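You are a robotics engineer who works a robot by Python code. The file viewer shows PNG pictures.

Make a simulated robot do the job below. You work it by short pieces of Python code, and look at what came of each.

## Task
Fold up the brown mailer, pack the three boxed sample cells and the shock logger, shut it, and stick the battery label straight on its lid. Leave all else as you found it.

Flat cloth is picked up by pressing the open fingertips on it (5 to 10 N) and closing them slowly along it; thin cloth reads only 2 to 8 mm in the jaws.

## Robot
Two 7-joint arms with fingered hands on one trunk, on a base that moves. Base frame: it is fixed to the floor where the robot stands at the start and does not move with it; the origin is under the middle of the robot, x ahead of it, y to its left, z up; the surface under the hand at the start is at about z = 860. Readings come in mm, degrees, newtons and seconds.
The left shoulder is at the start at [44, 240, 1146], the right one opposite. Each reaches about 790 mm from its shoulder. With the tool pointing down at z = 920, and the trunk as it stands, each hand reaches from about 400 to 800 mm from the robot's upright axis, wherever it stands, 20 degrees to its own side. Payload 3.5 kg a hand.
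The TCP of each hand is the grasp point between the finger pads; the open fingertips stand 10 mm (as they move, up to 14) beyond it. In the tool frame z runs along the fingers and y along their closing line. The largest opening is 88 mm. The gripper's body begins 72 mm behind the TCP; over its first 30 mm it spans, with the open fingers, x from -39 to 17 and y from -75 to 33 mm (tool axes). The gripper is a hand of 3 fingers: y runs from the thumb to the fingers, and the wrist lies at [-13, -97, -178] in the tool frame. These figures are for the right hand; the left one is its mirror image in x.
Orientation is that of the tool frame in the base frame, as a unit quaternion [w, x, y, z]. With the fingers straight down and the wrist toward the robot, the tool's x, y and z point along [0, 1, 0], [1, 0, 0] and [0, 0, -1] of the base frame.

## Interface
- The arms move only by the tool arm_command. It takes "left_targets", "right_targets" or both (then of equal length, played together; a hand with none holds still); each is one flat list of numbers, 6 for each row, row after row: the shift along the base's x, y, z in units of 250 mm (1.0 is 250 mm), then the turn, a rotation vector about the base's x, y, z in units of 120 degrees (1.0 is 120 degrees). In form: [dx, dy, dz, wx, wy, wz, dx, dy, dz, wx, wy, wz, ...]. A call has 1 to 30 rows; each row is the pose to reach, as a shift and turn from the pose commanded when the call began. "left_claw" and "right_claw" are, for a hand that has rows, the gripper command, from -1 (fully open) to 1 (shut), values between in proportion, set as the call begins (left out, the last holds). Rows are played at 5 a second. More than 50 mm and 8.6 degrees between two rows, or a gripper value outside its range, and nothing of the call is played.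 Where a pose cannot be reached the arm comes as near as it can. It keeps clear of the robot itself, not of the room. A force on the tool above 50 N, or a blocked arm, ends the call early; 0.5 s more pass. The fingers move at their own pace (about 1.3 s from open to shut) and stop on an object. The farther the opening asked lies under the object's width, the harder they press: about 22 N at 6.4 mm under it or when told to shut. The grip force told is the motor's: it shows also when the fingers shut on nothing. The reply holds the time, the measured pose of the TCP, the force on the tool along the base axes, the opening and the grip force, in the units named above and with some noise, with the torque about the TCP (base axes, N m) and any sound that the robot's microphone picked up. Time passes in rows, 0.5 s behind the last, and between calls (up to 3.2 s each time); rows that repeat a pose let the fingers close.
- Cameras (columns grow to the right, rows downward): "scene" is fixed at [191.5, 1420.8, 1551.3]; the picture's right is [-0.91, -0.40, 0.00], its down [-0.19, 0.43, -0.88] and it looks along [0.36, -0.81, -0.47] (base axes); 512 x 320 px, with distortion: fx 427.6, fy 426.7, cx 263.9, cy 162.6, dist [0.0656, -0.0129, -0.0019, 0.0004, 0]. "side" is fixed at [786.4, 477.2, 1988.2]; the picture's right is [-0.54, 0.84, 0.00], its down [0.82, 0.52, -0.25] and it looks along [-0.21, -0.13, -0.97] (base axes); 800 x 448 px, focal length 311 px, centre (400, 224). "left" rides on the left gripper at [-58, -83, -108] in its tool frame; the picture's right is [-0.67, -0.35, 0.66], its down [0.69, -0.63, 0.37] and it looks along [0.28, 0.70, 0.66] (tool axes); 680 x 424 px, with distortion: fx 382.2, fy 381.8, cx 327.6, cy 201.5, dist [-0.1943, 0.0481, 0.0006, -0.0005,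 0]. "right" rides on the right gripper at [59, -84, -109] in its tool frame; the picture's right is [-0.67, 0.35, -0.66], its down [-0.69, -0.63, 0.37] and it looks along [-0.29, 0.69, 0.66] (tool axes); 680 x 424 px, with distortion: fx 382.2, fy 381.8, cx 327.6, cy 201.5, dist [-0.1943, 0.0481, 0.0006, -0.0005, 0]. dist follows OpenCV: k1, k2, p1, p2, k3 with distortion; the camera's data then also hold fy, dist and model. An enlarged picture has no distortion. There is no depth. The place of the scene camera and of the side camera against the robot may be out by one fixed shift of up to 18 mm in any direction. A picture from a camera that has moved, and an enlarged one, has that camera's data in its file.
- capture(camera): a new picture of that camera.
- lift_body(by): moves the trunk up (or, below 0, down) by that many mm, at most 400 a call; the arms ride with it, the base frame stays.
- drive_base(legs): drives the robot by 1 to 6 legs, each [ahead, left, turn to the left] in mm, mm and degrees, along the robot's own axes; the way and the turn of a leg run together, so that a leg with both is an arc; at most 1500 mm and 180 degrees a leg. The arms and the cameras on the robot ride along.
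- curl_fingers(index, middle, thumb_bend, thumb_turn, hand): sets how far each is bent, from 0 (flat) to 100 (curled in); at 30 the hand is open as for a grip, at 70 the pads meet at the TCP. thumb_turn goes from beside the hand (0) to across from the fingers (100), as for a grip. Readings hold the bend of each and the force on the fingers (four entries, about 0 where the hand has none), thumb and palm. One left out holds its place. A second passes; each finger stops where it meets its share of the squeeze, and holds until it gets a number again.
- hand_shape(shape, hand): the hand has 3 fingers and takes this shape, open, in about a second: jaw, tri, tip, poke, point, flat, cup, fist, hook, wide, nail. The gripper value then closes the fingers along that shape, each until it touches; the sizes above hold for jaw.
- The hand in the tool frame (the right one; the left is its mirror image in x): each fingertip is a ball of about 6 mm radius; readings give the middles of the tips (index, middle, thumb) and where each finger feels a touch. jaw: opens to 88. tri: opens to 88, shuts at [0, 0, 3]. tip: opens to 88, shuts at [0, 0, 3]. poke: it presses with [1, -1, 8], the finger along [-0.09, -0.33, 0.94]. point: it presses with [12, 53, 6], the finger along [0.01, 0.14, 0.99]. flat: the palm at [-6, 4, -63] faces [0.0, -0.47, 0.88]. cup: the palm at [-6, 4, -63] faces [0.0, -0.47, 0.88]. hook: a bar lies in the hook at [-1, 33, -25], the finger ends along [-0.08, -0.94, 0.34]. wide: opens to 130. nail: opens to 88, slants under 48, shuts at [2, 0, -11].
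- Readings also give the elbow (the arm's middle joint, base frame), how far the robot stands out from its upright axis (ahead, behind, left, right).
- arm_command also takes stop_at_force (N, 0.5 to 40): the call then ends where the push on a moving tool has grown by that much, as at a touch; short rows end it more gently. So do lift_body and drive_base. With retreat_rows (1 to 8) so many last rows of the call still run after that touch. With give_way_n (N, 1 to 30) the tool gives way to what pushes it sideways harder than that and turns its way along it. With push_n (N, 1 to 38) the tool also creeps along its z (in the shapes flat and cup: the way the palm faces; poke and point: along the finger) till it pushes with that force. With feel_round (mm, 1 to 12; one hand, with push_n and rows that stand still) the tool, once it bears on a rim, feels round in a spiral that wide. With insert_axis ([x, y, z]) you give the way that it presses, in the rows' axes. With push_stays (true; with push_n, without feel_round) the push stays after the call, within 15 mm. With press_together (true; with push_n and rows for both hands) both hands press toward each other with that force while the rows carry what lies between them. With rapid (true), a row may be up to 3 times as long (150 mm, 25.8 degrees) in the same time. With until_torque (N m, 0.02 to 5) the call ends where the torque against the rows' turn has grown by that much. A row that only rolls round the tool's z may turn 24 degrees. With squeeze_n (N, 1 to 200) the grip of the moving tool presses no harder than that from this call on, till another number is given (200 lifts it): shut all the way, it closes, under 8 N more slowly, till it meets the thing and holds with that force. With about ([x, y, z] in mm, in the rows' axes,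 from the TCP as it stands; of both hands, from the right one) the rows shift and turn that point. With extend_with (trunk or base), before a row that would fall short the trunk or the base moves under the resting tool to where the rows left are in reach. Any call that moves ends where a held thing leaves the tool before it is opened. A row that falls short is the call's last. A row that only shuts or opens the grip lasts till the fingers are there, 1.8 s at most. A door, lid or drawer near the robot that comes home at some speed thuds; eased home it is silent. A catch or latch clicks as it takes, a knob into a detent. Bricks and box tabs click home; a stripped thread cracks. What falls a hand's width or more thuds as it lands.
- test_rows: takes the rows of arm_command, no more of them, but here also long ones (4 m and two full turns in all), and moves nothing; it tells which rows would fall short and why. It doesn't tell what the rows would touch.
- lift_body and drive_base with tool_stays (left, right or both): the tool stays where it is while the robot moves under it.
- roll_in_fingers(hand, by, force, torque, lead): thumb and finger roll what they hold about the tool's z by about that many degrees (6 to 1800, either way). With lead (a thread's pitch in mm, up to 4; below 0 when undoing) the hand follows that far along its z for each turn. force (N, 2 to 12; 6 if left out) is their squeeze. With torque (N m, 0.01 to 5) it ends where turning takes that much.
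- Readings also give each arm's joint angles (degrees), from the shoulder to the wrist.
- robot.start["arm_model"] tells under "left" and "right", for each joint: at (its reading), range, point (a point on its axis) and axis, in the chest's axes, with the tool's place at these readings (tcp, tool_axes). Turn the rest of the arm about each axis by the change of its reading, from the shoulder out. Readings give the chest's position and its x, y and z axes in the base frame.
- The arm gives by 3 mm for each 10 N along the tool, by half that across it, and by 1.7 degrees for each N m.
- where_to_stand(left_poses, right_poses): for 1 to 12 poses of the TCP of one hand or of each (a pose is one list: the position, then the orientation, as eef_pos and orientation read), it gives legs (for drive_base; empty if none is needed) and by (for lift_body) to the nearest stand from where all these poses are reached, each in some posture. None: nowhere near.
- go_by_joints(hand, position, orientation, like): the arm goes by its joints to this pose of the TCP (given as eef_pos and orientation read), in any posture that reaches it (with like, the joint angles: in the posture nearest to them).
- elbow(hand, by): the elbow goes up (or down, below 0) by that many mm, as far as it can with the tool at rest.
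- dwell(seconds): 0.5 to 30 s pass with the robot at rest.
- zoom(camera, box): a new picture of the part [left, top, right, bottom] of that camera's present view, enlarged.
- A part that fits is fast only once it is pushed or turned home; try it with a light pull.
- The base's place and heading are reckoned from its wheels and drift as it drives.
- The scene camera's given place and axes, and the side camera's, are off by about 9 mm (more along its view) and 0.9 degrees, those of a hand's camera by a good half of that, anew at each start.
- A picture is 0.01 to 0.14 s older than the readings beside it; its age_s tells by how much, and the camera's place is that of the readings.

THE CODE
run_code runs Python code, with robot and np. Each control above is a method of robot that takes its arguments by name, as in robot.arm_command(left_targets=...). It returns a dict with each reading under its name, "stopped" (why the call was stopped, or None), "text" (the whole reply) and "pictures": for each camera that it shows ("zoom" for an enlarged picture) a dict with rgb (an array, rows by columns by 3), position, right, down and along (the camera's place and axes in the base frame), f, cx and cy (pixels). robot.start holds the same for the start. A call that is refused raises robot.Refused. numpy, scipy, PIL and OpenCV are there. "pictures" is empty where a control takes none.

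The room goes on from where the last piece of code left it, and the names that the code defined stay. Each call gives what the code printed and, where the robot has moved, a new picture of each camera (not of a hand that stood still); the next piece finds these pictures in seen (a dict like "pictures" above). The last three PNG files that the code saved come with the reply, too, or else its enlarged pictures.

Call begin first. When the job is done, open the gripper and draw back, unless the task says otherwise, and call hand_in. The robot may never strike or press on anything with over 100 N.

Request:
begin()

```text
The code runs in /workdir/runs/start0.
time: 0.0
left_eef_pos: [369.1, 423.0, 959.4]
left_orientation: [0.0, 0.707, 0.707, 0.0]
left_contact_force: [0.3, 0.0, 0.0]
left_torque: [0.01, 0.01, 0.03]
left_opening: 87.5
left_gripper_force: 0.1
left_shape: jaw
left_bend: [30.0, 30.0, 30.0, 97.0]
left_finger forces: [0.1, 0.0, 0.0, 0.0, 0.0, 0.1]
left_fingertips: [[-5.4, 48.4, 2.2], [9.1, 50.0, 2.7], [0.4, -49.9, 0.7]]
left_joint angles: [-23.6, 76.6, 34.1, 130.4, 89.6, -77.1, 50.7]
left_elbow: [3.6, 536.5, 1101.0]
right_eef_pos: [481.4, -293.3, 994.3]
right_orientation: [0.0, 0.707, 0.707, -0.001]
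right_contact_force: [0.3, 0.3, 0.4]
right_torque: [0.03, 0.01, -0.02]
right_opening: 87.6
right_gripper_force: 0.1
right_shape: jaw
right_bend: [30.0, 30.0, 30.0, 97.0]
right_finger forces: [0.0, 0.1, 0.1, 0.0, 0.1, 0.0]
right_fingertips: [[4.8, 49.0, 2.4], [-8.7, 49.9, 3.1], [-0.1, -50.2, 1.2]]
right_joint angles: [35.7, 51.6, -2.0, 124.1, 91.9, -127.6, 81.5]
right_elbow: [213.9, -459.4, 995.9]
trunk travel left (down, up): [-225.0, 230.0]
robot x, y, heading: [2.3, 0.5, -0.2]
stands out: [545.0, 230.0, 604.0, 533.0]
chest position: [14.8, 0.2, 1146.6]
chest axes: [[0.9899, -0.0001, -0.1417], [0.0, 1.0, -0.0005], [0.1417, 0.0005, 0.9899]]
at 0 s; pictures: scene, right, left, side
```

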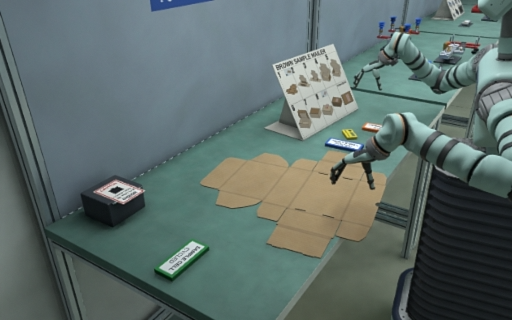

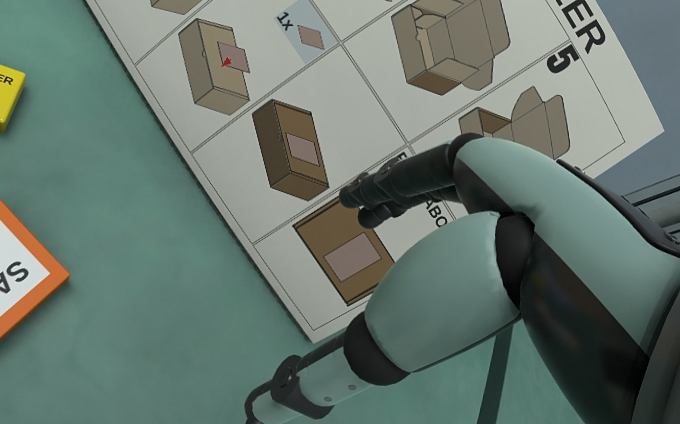

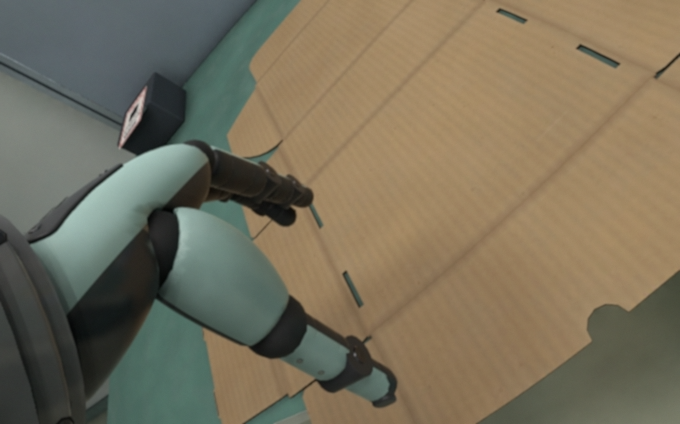

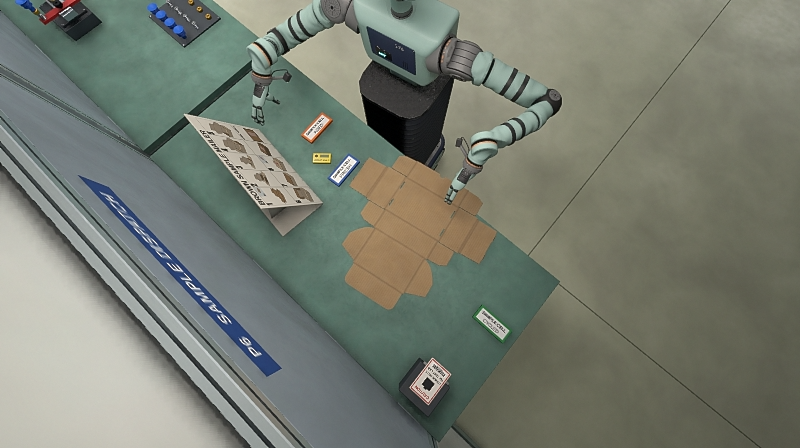

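```python
import numpy as np, cv2
from PIL import Image
print(robot.start.keys())
print(robot.start['arm_model'])
def save(p,name):
    Image.fromarray(np.asarray(p['rgb']).astype(np.uint8)).save(name)
r=robot.zoom(camera='scene',box=[260,35,370,145]); save(r['pictures']['zoom'],'a.png')
print({k:v for k,v in r['pictures']['zoom'].items() if k!='rgb'}, r['pictures']['zoom']['rgb'].shape)
r=robot.zoom(camera='side',box=[320,140,520,320]); save(r['pictures']['zoom'],'b.png')
r=robot.zoom(camera='side',box=[180,100,370,240]); save(r['pictures']['zoom'],'c.png')
```

```text
dict_keys(['stopped', 'text', 'time', 'left_eef_pos', 'left_orientation', 'left_contact_force', 'left_torque', 'left_opening', 'left_gripper_force', 'left_shape', 'left_bend', 'left_finger forces', 'left_fingertips', 'left_joint angles', 'left_elbow', 'right_eef_pos', 'right_orientation', 'right_contact_force', 'right_torque', 'right_opening', 'right_gripper_force', 'right_shape', 'right_bend', 'right_finger forces', 'right_fingertips', 'right_joint angles', 'right_elbow', 'trunk travel left (down, up)', 'robot x, y, heading', 'stands out', 'chest position', 'chest axes', 'pictures', 'arm_model'])
{'left': {'at': [-23.64, 76.6, 34.1, 130.43, 89.56, -77.07, 50.67], 'range': [[-66.0, 170.0], [-23.0, 147.0], [-147.0, 147.0], [2.0, 144.0], [-164.0, 164.0], [-164.0, 164.0], [-172.0, 172.0]], 'point': [[37.6, 172.5, 1.0], [29.6, 239.4, 2.6], [11.2, 326.1, -14.6], [-4.3, 535.5, -49.3], [87.4, 520.8, -25.3], [253.9, 435.2, 27.1], [293.0, 435.2, -11.6]], 'axis': [[0.0006, -0.9552, -0.296], [0.9168, 0.1187, -0.3812], [0.2037, -0.9603, 0.1908], [0.2296, -0.1426, -0.9628], [-0.8566, 0.4401, -0.2695], [-0.8271, -0.5485, -0.1229], [-0.7095, 0.0001, 0.7047]], 'slides': [False, False, False, False, False, False, False],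 'tcp': [375.2, 422.6, -135.1], 'tool_axes': [[0.0004, 1.0, 0.0003], [0.9898, -0.0004, 0.1426], [0.1426, 0.0003, -0.9898]]}, 'right': {'at': [35.68, 51.63, -1.99, 124.08, 91.9, -127.59, 81.49], 'range': [[-66.0, 170.0], [-23.0, 147.0], [-147.0, 147.0], [2.0, 144.0], [-164.0, 164.0], [-164.0, 164.0], [-172.0, 172.0]], 'point': [[37.6, -173.5, 0.9], [49.2, -239.8, 4.4], [92.8, -306.5, -38.2], [218.1, -456.4, -122.3], [280.5, -418.4, -60.3], [360.4, -306.6, 77.3], [399.4, -306.6, 38.5]], 'axis': [[-0.0005, -0.9555, 0.2951], [-0.8112, -0.1721, -0.5588], [0.4819, -0.738, -0.4723], [-0.3027, -0.6461, 0.7007], [0.411, 0.5748, 0.7076], [0.9585, -0.1286, 0.2546], [0.7092, 0.0002, -0.705]], 'slides': [False, False, False, False, False, False, False], 'tcp': [481.6, -293.9, -85.0], 'tool_axes': [[0.0003, 1.0, 0.0006], [0.9899, -0.0004, 0.1421], [0.1421, 0.0006, -0.9899]]}}
{'position': array([ 191.5, 1420.8, 1551.3]), 'right': array([-0.9149, -0.4037,  0.    ]), 'down': array([-0.1912,  0.4334, -0.8807]), 'along': array([ 0.3556, -0.8057, -0.4737]), 'f': 1249.6, 'cx': 107.3, 'cy': 371.0, 'age_s': 0.102} (320, 512, 3)
at 0 s; pictures: a.png, b.png, c.png
```

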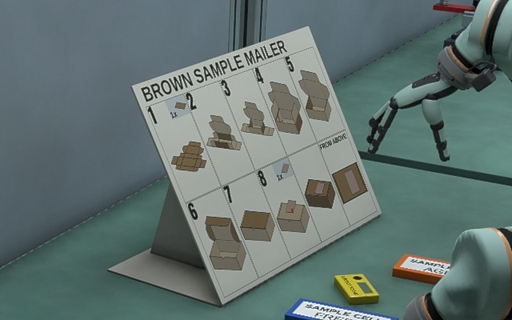

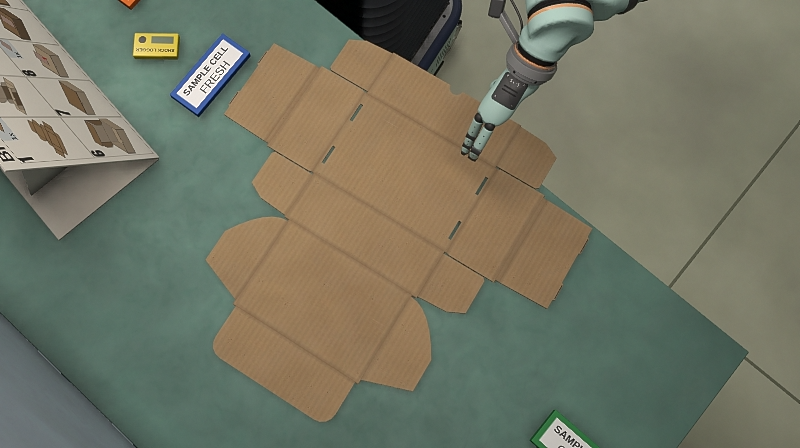

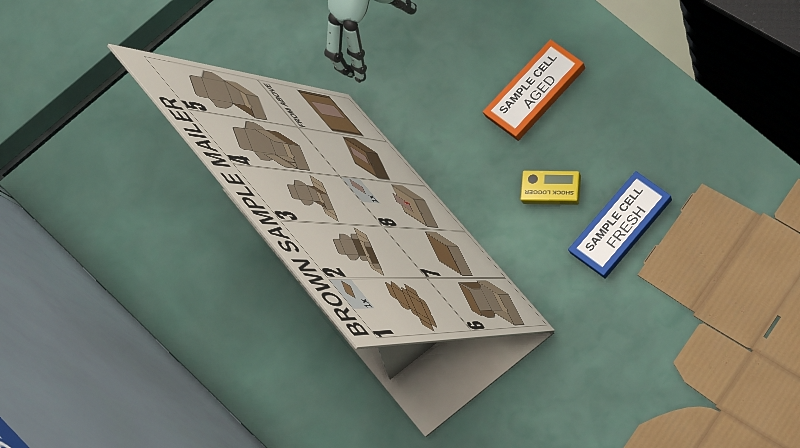

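```python
from scipy.spatial.transform import Rotation as R, Slerp
import pickle
for k,p in robot.start['pictures'].items():
    print(k,{a:b for a,b in p.items() if a!='rgb'})
S=dict(robot.start)
def ray(p,u,v):
    f=p['f']; fy=p.get('fy',f)
    if 'dist' in p and p['dist'] is not None:
        K=np.array([[f,0,p['cx']],[0,fy,p['cy']],[0,0,1.]])
        xy=cv2.undistortPointsIter(np.array([[[u,v]]],float),K,np.array(p['dist'],float),None,None,(3,100,1e-9))[0,0]
    else: xy=np.array([(u-p['cx'])/f,(v-p['cy'])/fy])
    d=np.array(p['right'])*xy[0]+np.array(p['down'])*xy[1]+np.array(p['along'])
    return np.array(p['position'],float),d/np.linalg.norm(d)
def onz(p,u,v,z=860):
    o,d=ray(p,u,v); return o+d*(z-o[2])/d[2]
def proj(p,X):
    X=np.atleast_2d(np.array(X,float))-np.array(p['position'])
    c=np.stack([X@np.array(p['right']),X@np.array(p['down']),X@np.array(p['along'])],1)
    x=c[:,0]/c[:,2];y=c[:,1]/c[:,2]
    if 'dist' in p and p['dist'] is not None:
        k1,k2,p1,p2,k3=p['dist']; r2=x*x+y*y; g=1+k1*r2+k2*r2**2+k3*r2**3
        x,y=x*g+2*p1*x*y+p2*(r2+2*x*x),y*g+p1*(r2+2*y*y)+2*p2*x*y
    return np.stack([x*p['f']+p['cx'],y*p.get('fy',p['f'])+p['cy']],1)
def tri(obs):
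    A=np.zeros((3,3));b=np.zeros(3);rs=[]
    for p,u,v in obs:
        o,d=ray(p,u,v);M=np.eye(3)-np.outer(d,d);A+=M;b+=M@o;rs.append((o,M))
    X=np.linalg.solve(A,b)
    return X,[round(float(np.linalg.norm(M@(X-o))),1) for o,M in rs]
r=robot.zoom(camera='scene',box=[272,55,315,105]); save(r['pictures']['zoom'],'a.png')
r=robot.zoom(camera='side',box=[400,280,540,420]); save(r['pictures']['zoom'],'b.png')
r=robot.zoom(camera='scene',box=[70,165,160,235]); save(r['pictures']['zoom'],'c.png')
sp=robot.start['pictures']['side']
for n,uv in dict(cardFL=(322,204),cardFR=(257,127),agd=(317,127),log=(322,158),fresh=(344,169),cyc=(492,322),label=(430,380),corner=(559,281)).items(): print(n,onz(sp,*uv).round())
```

```text
scene {'position': array([ 191.5, 1420.8, 1551.3]), 'right': array([-0.9149, -0.4037,  0.    ]), 'down': array([-0.1912,  0.4334, -0.8807]), 'along': array([ 0.3556, -0.8057, -0.4737]), 'f': 427.6, 'cx': 263.9, 'cy': 162.6, 'fy': 426.7, 'dist': array([ 0.0656, -0.0129, -0.0019,  0.0004,  0.    ]), 'model': 'radial', 'age_s': 0.102}
right {'position': array([ 397.6, -234. , 1102.6]), 'right': array([ 0.3481, -0.6695,  0.6563]), 'down': array([-0.63  , -0.6854, -0.3651]), 'along': array([ 0.6942, -0.2864, -0.6603]), 'f': 382.2, 'cx': 327.6, 'cy': 201.5, 'fy': 381.8, 'dist': array([-0.1943,  0.0481,  0.0006, -0.0005,  0.    ]), 'model': 'radial', 'age_s': 0.097}
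left {'position': array([ 284.4,  364.1, 1068.4]), 'right': array([-0.3492, -0.6698, -0.6554]), 'down': array([-0.6291,  0.6859, -0.3658]), 'along': array([ 0.6946,  0.2846, -0.6608]), 'f': 382.2, 'cx': 327.6, 'cy': 201.5, 'fy': 381.8, 'dist': array([-0.1943,  0.0481,  0.0006, -0.0005,  0.    ]), 'model': 'radial', 'age_s': 0.118}
side {'position': array([ 786.4,  477.2, 1988.2]), 'right': array([-0.5378,  0.8431,  0.    ]), 'down': array([ 0.8169,  0.5211, -0.2471]), 'along': array([-0.2083, -0.1329, -0.969 ]), 'f': 311.3, 'cx': 400.0, 'cy': 224.0, 'age_s': 0.112}
cardFL [637.  30. 860.]
cardFR [ 513. -386.  860.]
agd [ 382. -181.  860.]
log [483. -82. 860.]
fresh [474.  18. 860.]
cyc [668. 779. 860.]
label [940. 693. 860.]
corner [416. 915. 860.]
at 0 s; pictures: a.png, b.png, c.png
```

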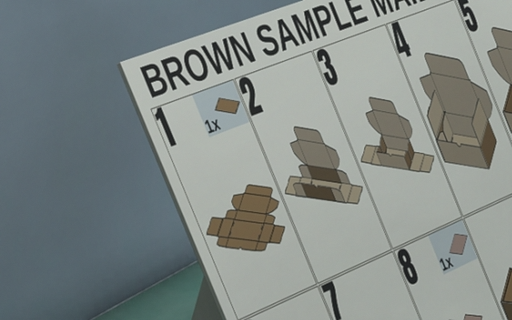

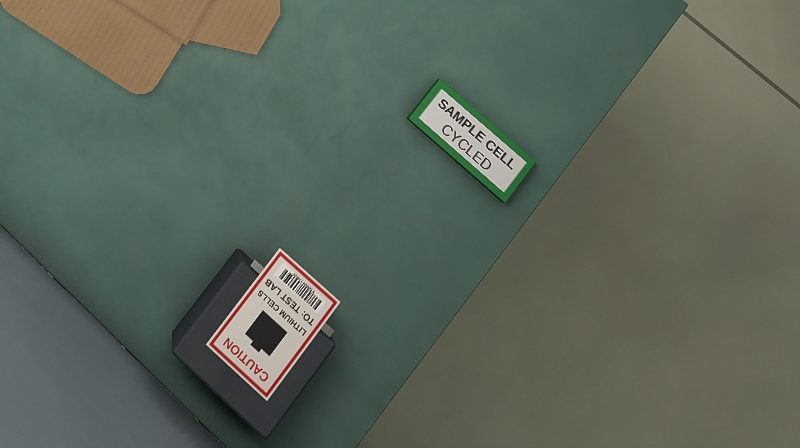

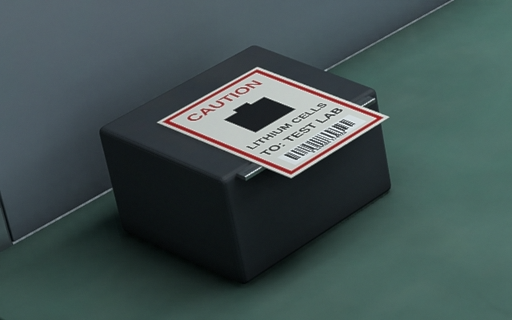

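```python
def q2R(q): return R.from_quat([q[1],q[2],q[3],q[0]])
def R2q(r):
    q=r.as_quat(); return [float(q[3]),float(q[0]),float(q[1]),float(q[2])]
CMD={}
def meas(h): return np.array(S[h+'_eef_pos'],float),q2R(S[h+'_orientation'])
def sync(h=None):
    for k in ([h] if h else ['left','right']): CMD[k]=meas(k)
sync()
def upd(r):
    for k,v in r.items():
        if k!='pictures': S[k]=v
    return r
def rep(hs=('left','right'),extra=False):
    for h in hs:
        p,o=meas(h); M=o.as_matrix()
        print(h[0].upper(),p.round(1),'z',M[:,2].round(2),'y',M[:,1].round(2),'F',S[h+'_contact_force'],'op',S[h+'_opening'],'g',S[h+'_gripper_force'], 'err',(p-CMD[h][0]).round(1), round(np.degrees((o*CMD[h][1].inv()).magnitude()),1))
        if extra: print('   ff',S[h+'_finger forces'],'bend',S[h+'_bend'],'tips',S[h+'_fingertips'],'J',S[h+'_joint angles'],'elb',S[h+'_elbow'])
    snd=[(k,v) for k,v in S.items() if 'sound' in k or 'heard' in k]
    print('t',S['time'],'stopped',S['stopped'],snd)
def interp(a,b,n):
    sl=Slerp([0,1],R.concatenate([a[1],b[1]]))
    return [(a[0]+(b[0]-a[0])*t,sl(t)) for t in np.arange(1,n+1)/n]
def nsteps(a,b,mm,dg):
    return max(1,int(np.ceil(np.linalg.norm(b[0]-a[0])/mm-1e-6)),int(np.ceil(np.degrees((b[1]*a[1].inv()).magnitude())/dg-1e-6)))
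def rowsof(h,poses,base=None):
    p0,o0=base or CMD[h]; out=[]
    for p,o in poses: out+=list((p-p0)/250.)+list(np.degrees((o*o0.inv()).as_rotvec())/120.)
    return [float(x) for x in out]
def norm_wp(h,w):
    if w is None: return None
    if isinstance(w,tuple): w=[w]
    out=[];cur=CMD[h]
    for p,o in w:
        cur=(cur[0] if p is None else np.array(p,float),cur[1] if o is None else o); out.append(cur)
    return out
def plan(L,Rr,mm,dg):
    W={h:norm_wp(h,w) for h,w in (('left',L),('right',Rr)) if w is not None}
    n=max(len(w) for w in W.values())
    for h in W: W[h]+= [W[h][-1]]*(n-len(W[h]))
    P={h:[] for h in W}; cur={h:CMD[h] for h in W}
    for i in range(n):
        k=max(nsteps(cur[h],W[h][i],mm,dg) for h in W)
        for h in W: P[h]+=interp(cur[h],W[h][i],k); cur[h]=W[h][i]
    return P
LOG=[]
def go(L=None,Rr=None,mm=35,dg=7,hold=0,lc=None,rc=None,quiet=False,**kw):
    P=plan(L,Rr,mm,dg)
    for h in P: P[h]+=[P[h][-1]]*hold
    n=len(next(iter(P.values()))); i=0; r=None
    while i<n:
        j=min(n,i+30); a=dict(kw)
        for h in P: a[h+'_targets']=rowsof(h,P[h][i:j])
        if i==0:
            if lc is not None: a['left_claw']=lc
            if rc is not None: a['right_claw']=rc
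        r=upd(robot.arm_command(**a)); LOG.append(r['text'])
        known=set(robot.start.keys())
        ex={k:v for k,v in r.items() if k not in known}
        if ex: print('EXTRA',ex)
        if r['stopped'] or 'push_n' in kw or 'give_way_n' in kw:
            for h in P: sync(h)
            if r['stopped']: break
        else:
            for h in P: CMD[h]=P[h][j-1]
        i=j
    if not quiet: rep(list(P))
    return r
def test(L=None,Rr=None,mm=200,dg=40):
    P=plan(L,Rr,mm,dg)
    r=robot.test_rows(**{h+'_targets':rowsof(h,P[h][:30]) for h in P})
    print(r['text']); return r
DOWN=R.from_matrix(np.array([[0,1,0],[1,0,0],[0,0,-1.]]).T)
def Rx(a): return R.from_euler('x',a,degrees=True)
def Ry(a): return R.from_euler('y',a,degrees=True)
def Rz(a): return R.from_euler('z',a,degrees=True)
def ori(z,y):
    z=np.array(z,float);z/=np.linalg.norm(z);y=np.array(y,float);y-=z*(y@z);y/=np.linalg.norm(y)
    return R.from_matrix(np.stack([np.cross(y,z),y,z],1))
PICS={}
def cap(c,name=None,key=None):
    r=robot.capture(camera=c); p=r['pictures'][c]
    if name: save(p,name)
    if key: PICS[key]=p
    return p
def zm(c,box,name=None,key=None):
    p=robot.zoom(camera=c,box=[int(x) for x in box])['pictures']['zoom']
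    if name: save(p,name)
    if key: PICS[key]=p
    return p
r=go(Rr=([400,-130,1090],Rz(10)*Ry(-8)*DOWN))
print(r['text'])
```

```text
EXTRA {"right joints allow a turn about the tool's z of": [30.0, -120.0]}
R [ 399.2 -130.6 1091.2] z [ 0.14  0.03 -0.99] y [0.98 0.17 0.14] F [-0.2, -0.1, 0.6] op 87.6 g 0.1 err [-0.8 -0.6  1.2] 0.1
t 2.3 stopped None []
time: 2.3
left_eef_pos: [369.2, 423.5, 959.7]
left_orientation: [0.0, 0.707, 0.707, -0.001]
left_contact_force: [0.1, -0.7, -0.4]
left_torque: [0.0, 0.0, 0.0]
left_opening: 87.5
left_gripper_force: 0.1
left_shape: jaw
left_bend: [30.0, 30.0, 30.0, 97.0]
left_finger forces: [0.0, 0.0, 0.1, 0.1, 0.0, 0.0]
left_fingertips: [[-5.4, 48.4, 2.2], [9.1, 50.0, 2.7], [0.4, -49.9, 0.7]]
left_joint angles: [-23.7, 76.7, 34.2, 130.4, 89.8, -77.1, 50.7]
left_elbow: [3.6, 536.5, 1101.0]
right_eef_pos: [399.2, -130.6, 1091.2]
right_orientation: [0.044, 0.642, 0.764, 0.054]
right_contact_force: [-0.2, -0.1, 0.6]
right_torque: [0.01, -0.02, 0.05]
right_opening: 87.6
right_gripper_force: 0.1
right_shape: jaw
right_bend: [30.0, 30.0, 30.0, 97.0]
right_finger forces: [0.0, 0.1, 0.1, 0.0, 0.1, 0.0]
right_fingertips: [[4.8, 49.0, 2.4], [-8.7, 49.9, 3.1], [-0.1, -50.2, 1.2]]
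right_joint angles: [74.2, 57.8, -31.4, 142.9, 114.6, -136.6, 126.6]
right_elbow: [309.6, -424.8, 1138.7]
right joints allow a turn about the tool's z of: [30.0, -120.0]
trunk travel left (down, up): [-225.0, 230.0]
robot x, y, heading: [2.3, 0.5, -0.2]
stands out: [463.0, 230.0, 605.0, 497.0]
chest position: [15.4, 0.9, 1148.2]
chest axes: [[0.9899, -0.0001, -0.1419], [0.0, 1.0, -0.001], [0.1419, 0.001, 0.9899]]
at 2 s; pictures: scene, right, side
```

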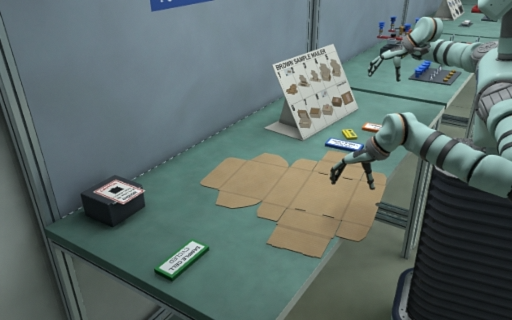

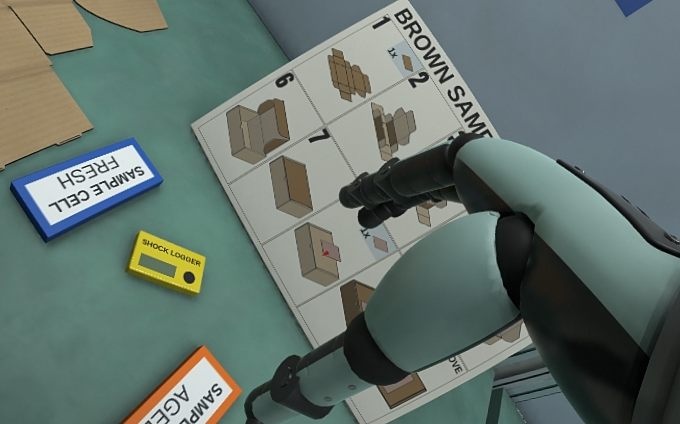

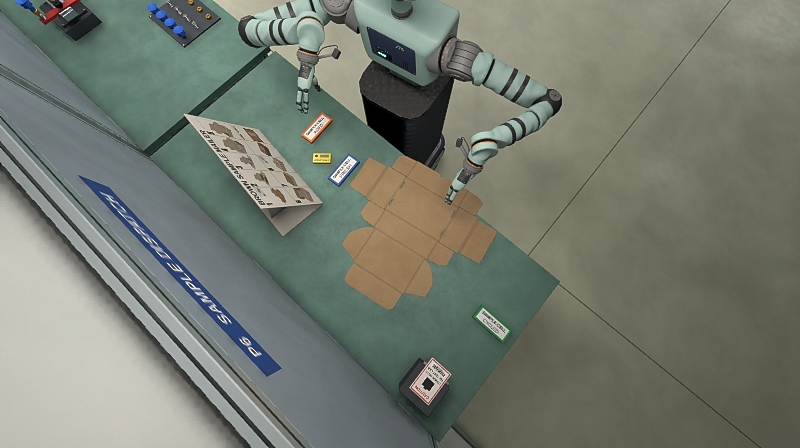

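```python
PICS['r1']=seen['right']
def rot90save(p,name,ang=0):
    im=Image.fromarray(np.asarray(p['rgb']).astype(np.uint8)).rotate(ang,expand=True,resample=Image.BICUBIC); im.save(name)
z1=zm('right',[300,20,450,170]); 
z2=zm('right',[210,70,360,220]); 
r=go(Rr=([400,-300,1130],Rz(-12)*Ry(-22)*DOWN))
p=cap('right')
a=Image.fromarray(z1['rgb']).rotate(62,expand=True);a.save('a.png')
a=Image.fromarray(z2['rgb']).rotate(62,expand=True);a.save('b.png')
```

```text
EXTRA {'right hand out of reach, approached as far as the arm can': 'row 1 (row 1: joint 4, 6 at its end (1 is at the shoulder); short by 12.0 mm and 2.0 degrees)', "right joints allow a turn about the tool's z of": [30.0, -120.0]}
R [ 401.3 -155.9 1096. ] z [ 0.16  0.01 -0.99] y [0.98 0.12 0.16] F [-0.1, 0.5, 0.0] op 87.6 g 0.1 err [  1.3 144.1 -34. ] 22.6
t 3.8 stopped None []
at 4 s; pictures: scene, right, side, a.png, b.png
```

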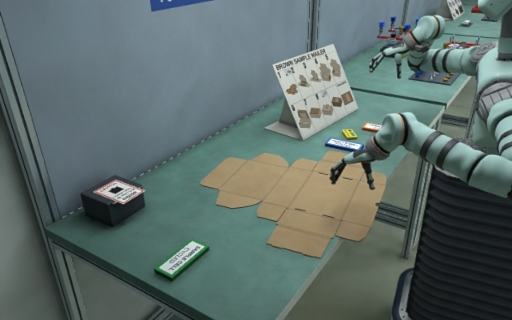

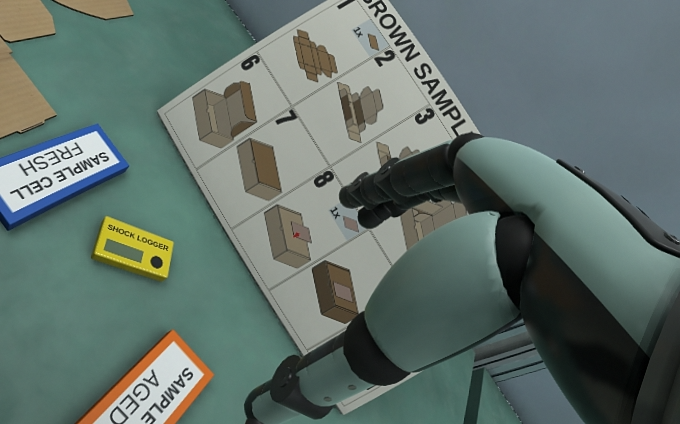

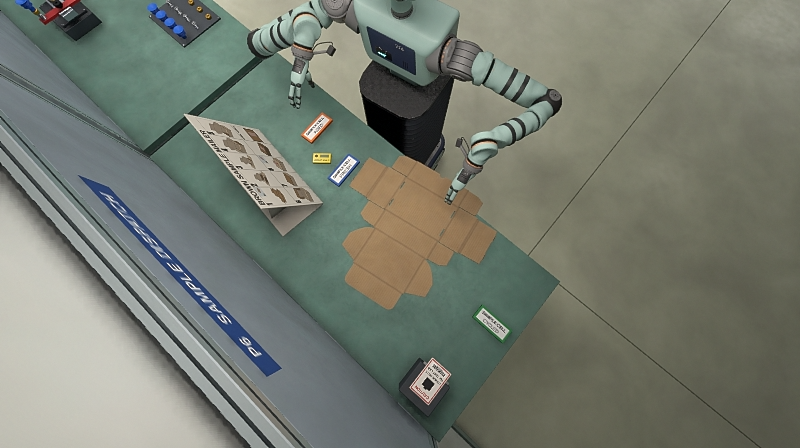

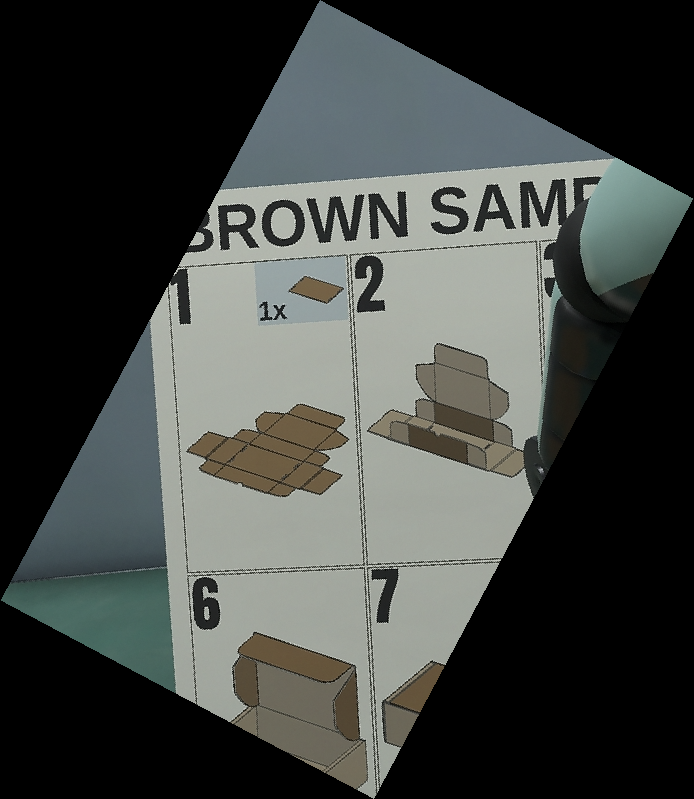

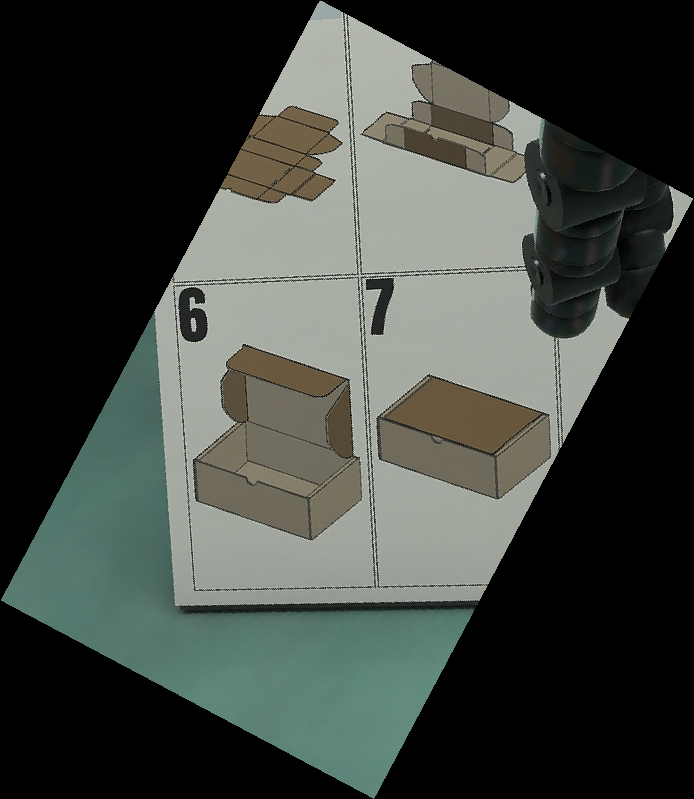

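```python
def go(L=None,Rr=None,mm=35,dg=7,hold=0,lc=None,rc=None,quiet=False,**kw):
    P=plan(L,Rr,mm,dg)
    for h in P: P[h]+=[P[h][-1]]*hold
    n=len(next(iter(P.values()))); i=0; r=None
    while i<n:
        j=min(n,i+30); a=dict(kw)
        for h in P: a[h+'_targets']=rowsof(h,P[h][i:j])
        if i==0:
            if lc is not None: a['left_claw']=lc
            if rc is not None: a['right_claw']=rc
        r=upd(robot.arm_command(**a)); LOG.append(r['text'])
        known=set(robot.start.keys())
        ex={k:v for k,v in r.items() if k not in known and 'joints allow' not in k}
        if ex: print('EXTRA',ex)
        short=any('out of reach' in k for k in ex)
        r['short']=short
        if r['stopped'] or short or 'push_n' in kw or 'give_way_n' in kw:
            for h in P: sync(h)
            if r['stopped'] or short: break
        else:
            for h in P: CMD[h]=P[h][j-1]
        i=j
    if not quiet: rep(list(P))
    return r
def rep(hs=('left','right'),extra=False):
    for h in hs:
        p,o=meas(h); M=o.as_matrix()
        print(h[0].upper(),p.round(1),'z',M[:,2].round(2),'y',M[:,1].round(2),'F',S[h+'_contact_force'],'op',S[h+'_opening'],'g',S[h+'_gripper_force'], 'err',(p-CMD[h][0]).round(1), round(np.degrees((o*CMD[h][1].inv()).magnitude()),1))
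        if extra: print('   ff',S[h+'_finger forces'],'bend',S[h+'_bend'],'tips',S[h+'_fingertips'],'J',S[h+'_joint angles'],'elb',S[h+'_elbow'])
    print('t',S['time'],'stopped',S['stopped'])
sync()
r=go(Rr=[([420,-260,1090],DOWN),([440,-370,1120],Rz(-5)*Ry(-8)*DOWN)])
```

```text
R [ 437.4 -367.3 1122.1] z [ 0.14 -0.02 -0.99] y [ 0.99 -0.08  0.14] F [-0.6, 0.2, -0.1] op 87.6 g 0.1 err [-2.6  2.7  2.1] 0.4
t 6.5 stopped None
at 7 s; pictures: scene, right, side
```

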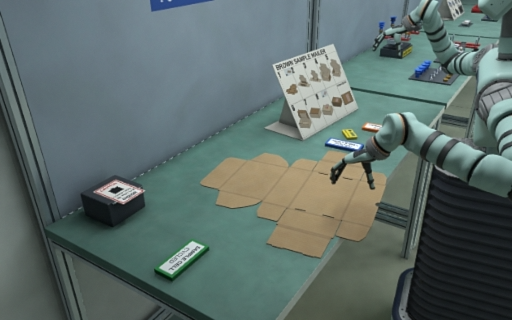

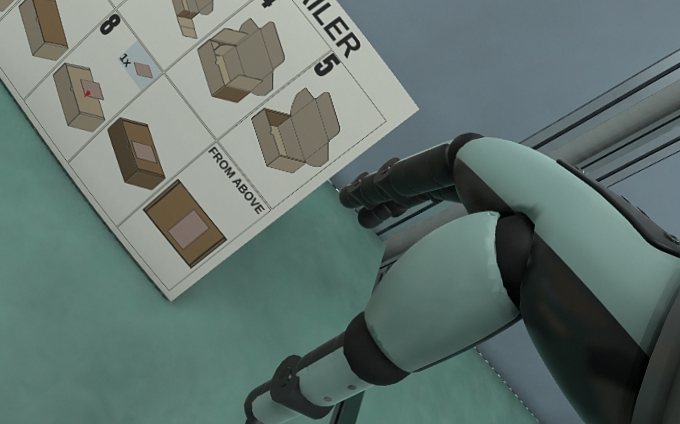

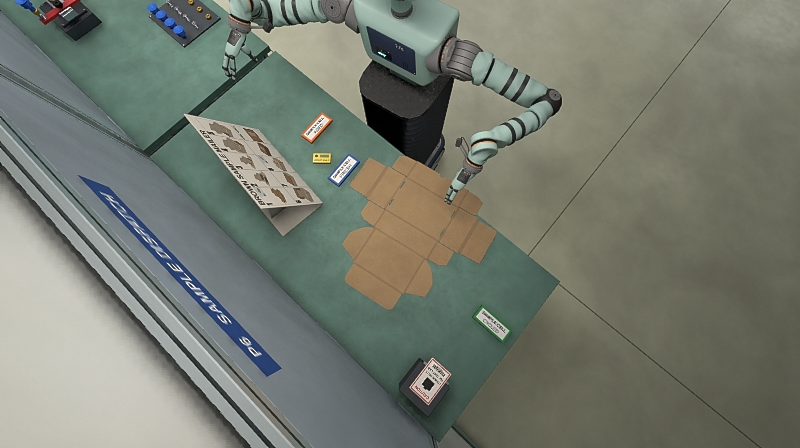

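```python
z1=zm('right',[185,15,345,180]); 
z2=zm('right',[90,105,270,280]); 
r=go(Rr=[([440,-290,1120],Rz(0)*Ry(-8)*DOWN)])
z3=zm('right',[180,0,330,120]);
for z,n in ((z1,'a'),(z2,'b'),(z3,'c')):
    Image.fromarray(z['rgb']).resize((1020,636),Image.BICUBIC).rotate(55,expand=True,resample=Image.BICUBIC).save(n+'.png')
```

```text
R [ 436.8 -284.3 1122.4] z [ 0.14 -0.01 -0.99] y [0.99 0.   0.14] F [-0.1, -0.1, 0.0] op 87.6 g 0.0 err [-3.2  5.7  2.4] 0.4
t 7.6 stopped None
at 8 s; pictures: scene, right, side, a.png, b.png, c.png
```

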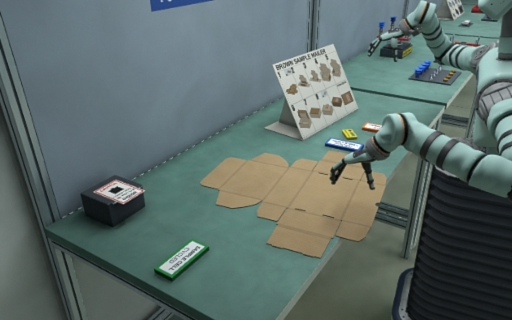

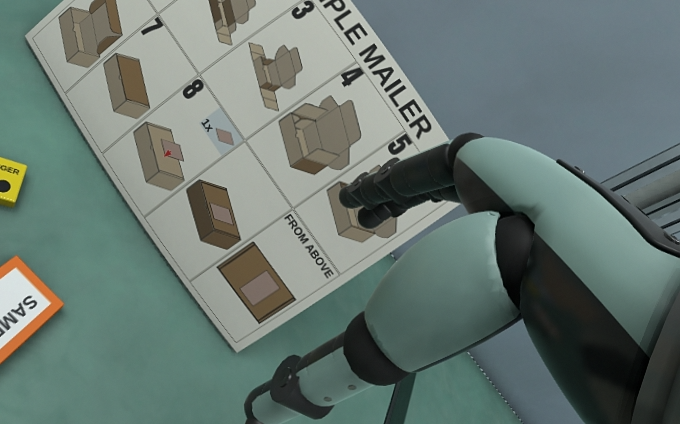

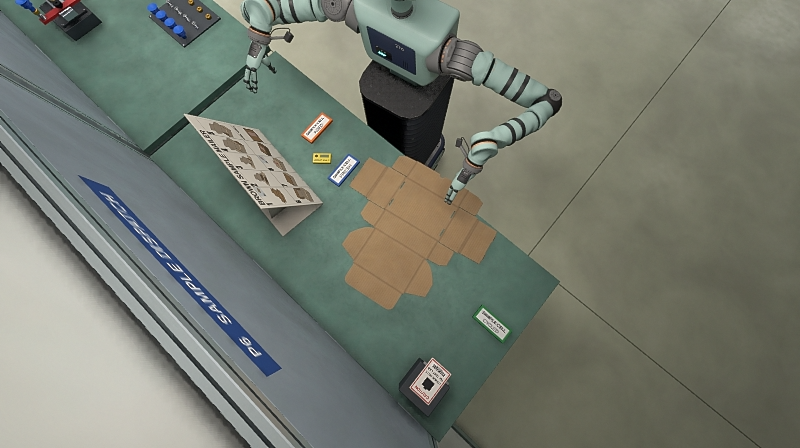

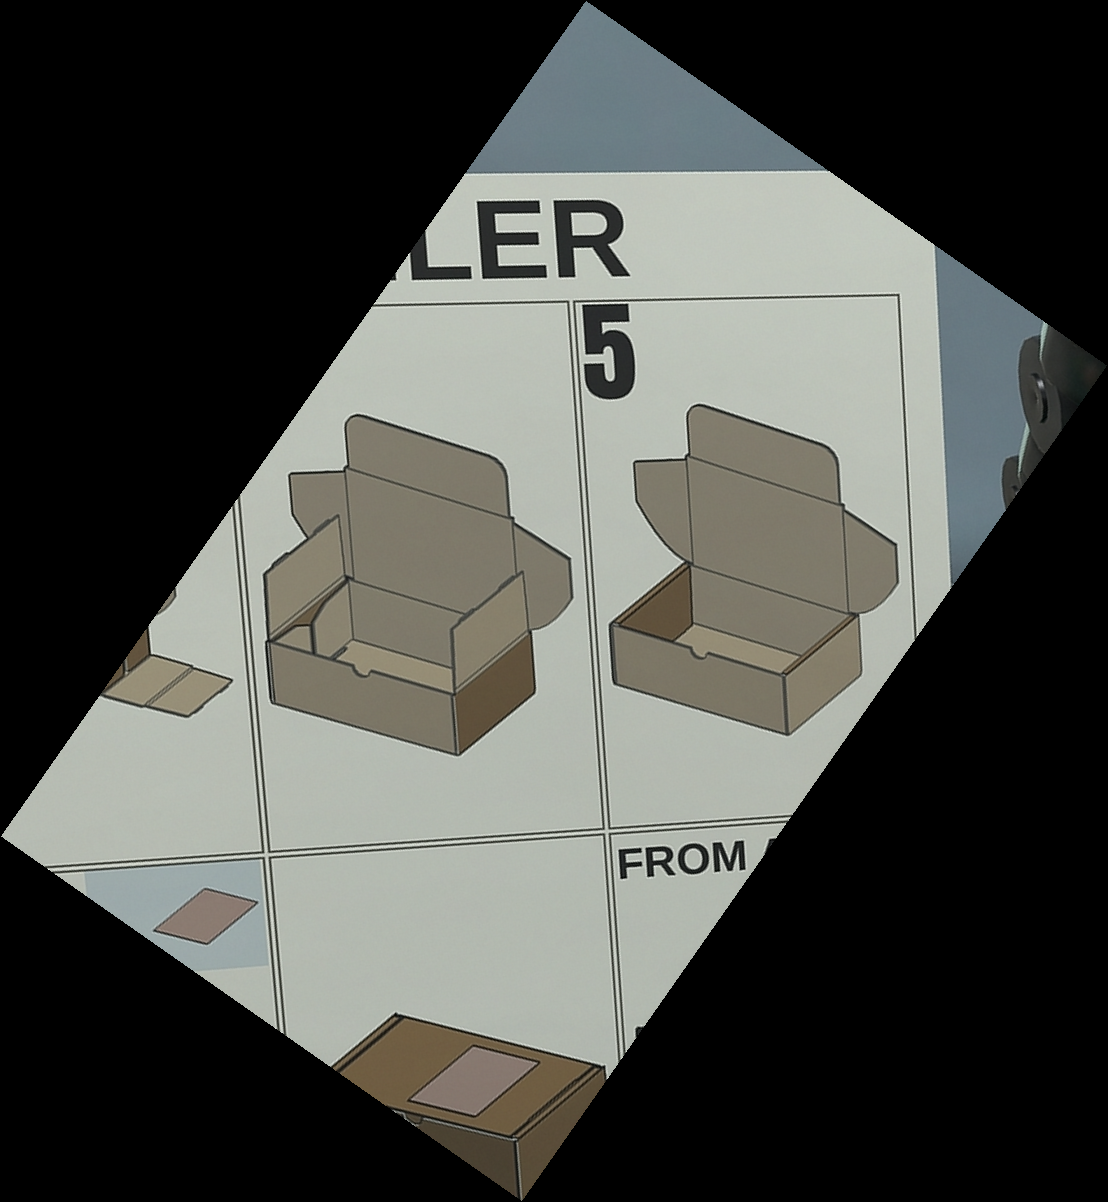

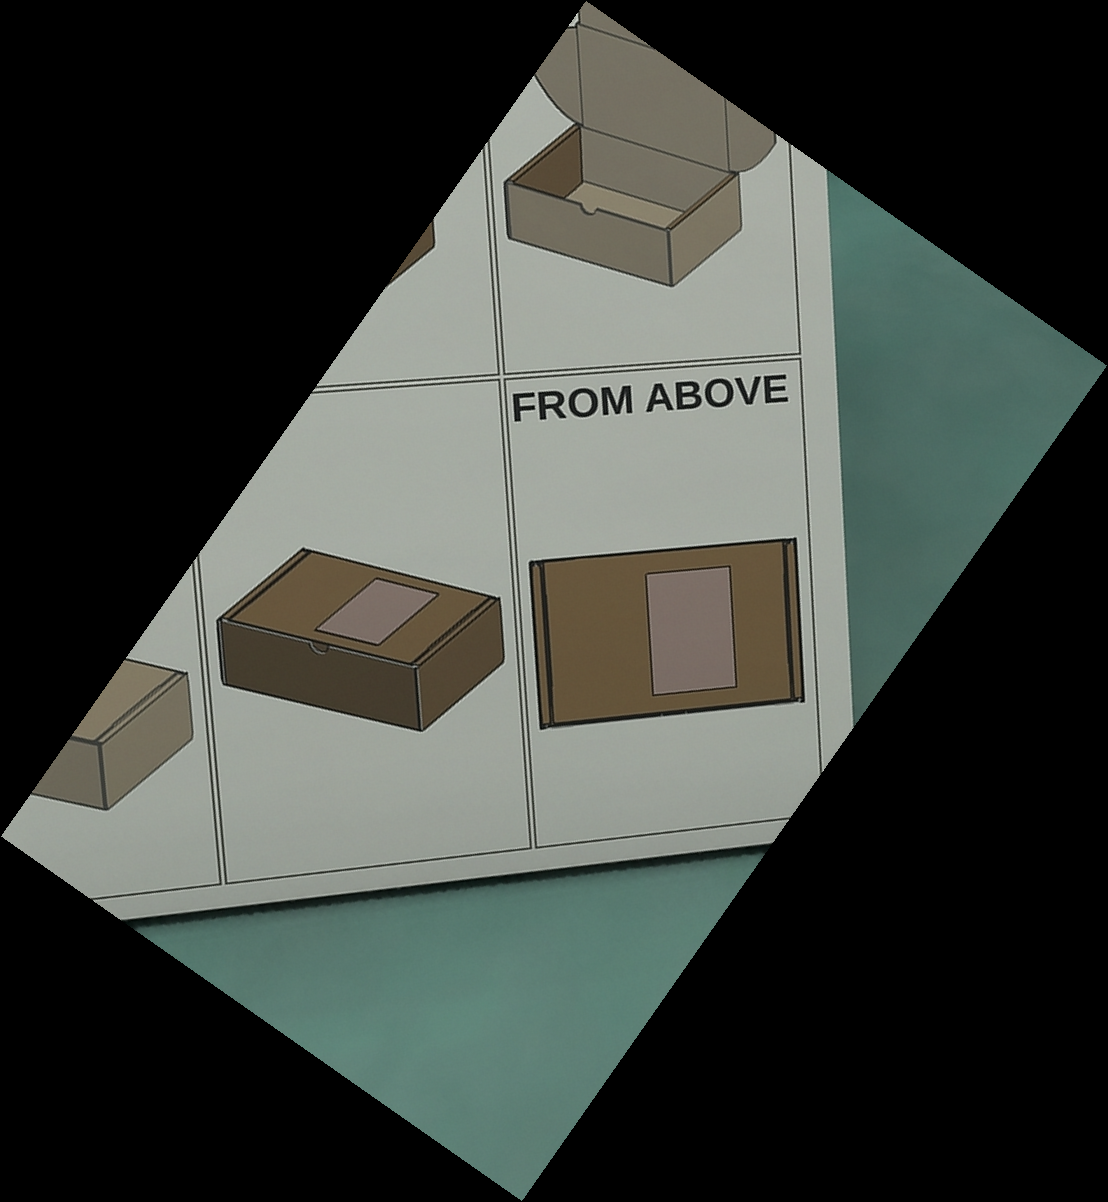

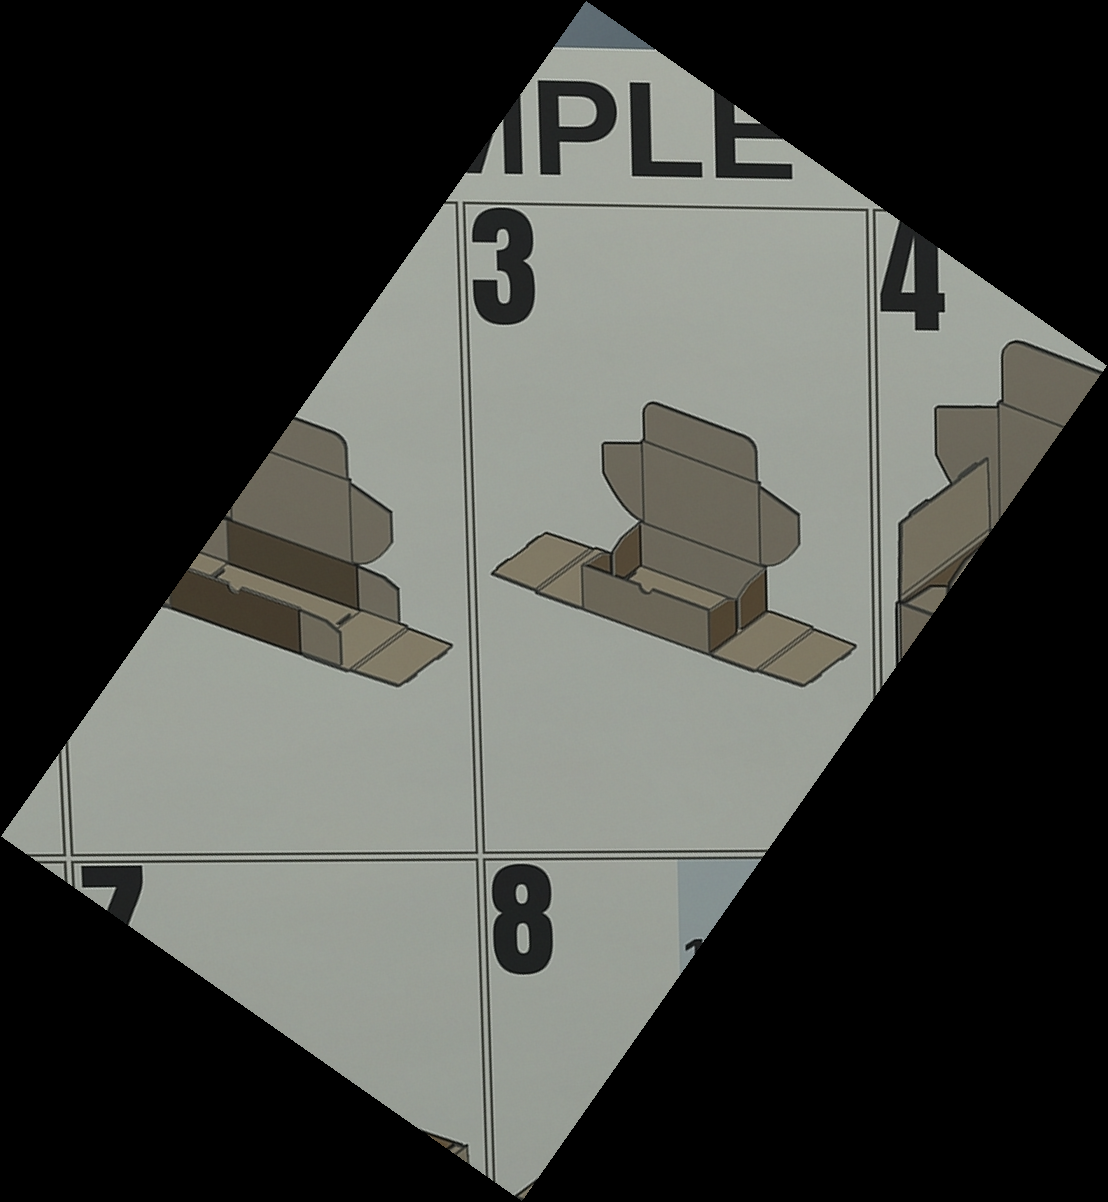

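```python
def ortho(p,x0,x1,y0,y1,z=860,s=1.5,grid=50,name=None):
    # image: up = +x, left = +y
    H=int((x1-x0)*s);W=int((y1-y0)*s)
    X,Y=np.meshgrid(x1-(np.arange(H)+.5)/s,y1-(np.arange(W)+.5)/s,indexing='ij')
    P=np.stack([X.ravel(),Y.ravel(),np.full(X.size,z)],1)
    uv=proj(p,P).astype(np.float32)
    d=(P-p['position'])@p['along']
    rr=np.linalg.norm(P-p['position'],axis=1)
    uv[d<0.45*rr]=-10
    im=cv2.remap(np.asarray(p['rgb']).astype(np.uint8),uv[:,0].reshape(H,W),uv[:,1].reshape(H,W),cv2.INTER_CUBIC)
    im=np.ascontiguousarray(im)
    if grid:
        ov=im.copy()
        for x in np.arange(np.ceil(x0/grid)*grid,x1,grid):
            v=int(round((x1-x)*s-.5)); cv2.line(ov,(0,v),(W,v),(255,255,255),1)
        for y in np.arange(np.ceil(y0/grid)*grid,y1,grid):
            u=int(round((y1-y)*s-.5)); cv2.line(ov,(u,0),(u,H),(255,255,255),1)
        im=cv2.addWeighted(im,0.75,ov,0.25,0)
        for x in np.arange(np.ceil(x0/grid)*grid,x1,grid):
            cv2.putText(im,'%d'%x,(2,int((x1-x)*s)-2),0,0.4,(255,255,0),1)
        for y in np.arange(np.ceil(y0/grid)*grid,y1,grid):
            cv2.putText(im,'%d'%y,(int((y1-y)*s)+2,12),0,0.4,(255,255,0),1)
    if name: Image.fromarray(im).save(name)
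    return im
pz=zm('side',[335,145,505,315],key='blank0')
ortho(pz,230,830,20,680,z=862,s=1.8,name='a.png')
p=cap('side'); ortho(p,150,1100,-500,1000,s=0.9,grid=100,name='b.png')
p=cap('left'); ortho(p,230,830,20,680,z=862,s=1.8,name='c.png')
```

```text
at 8 s; pictures: a.png, b.png, c.png
```

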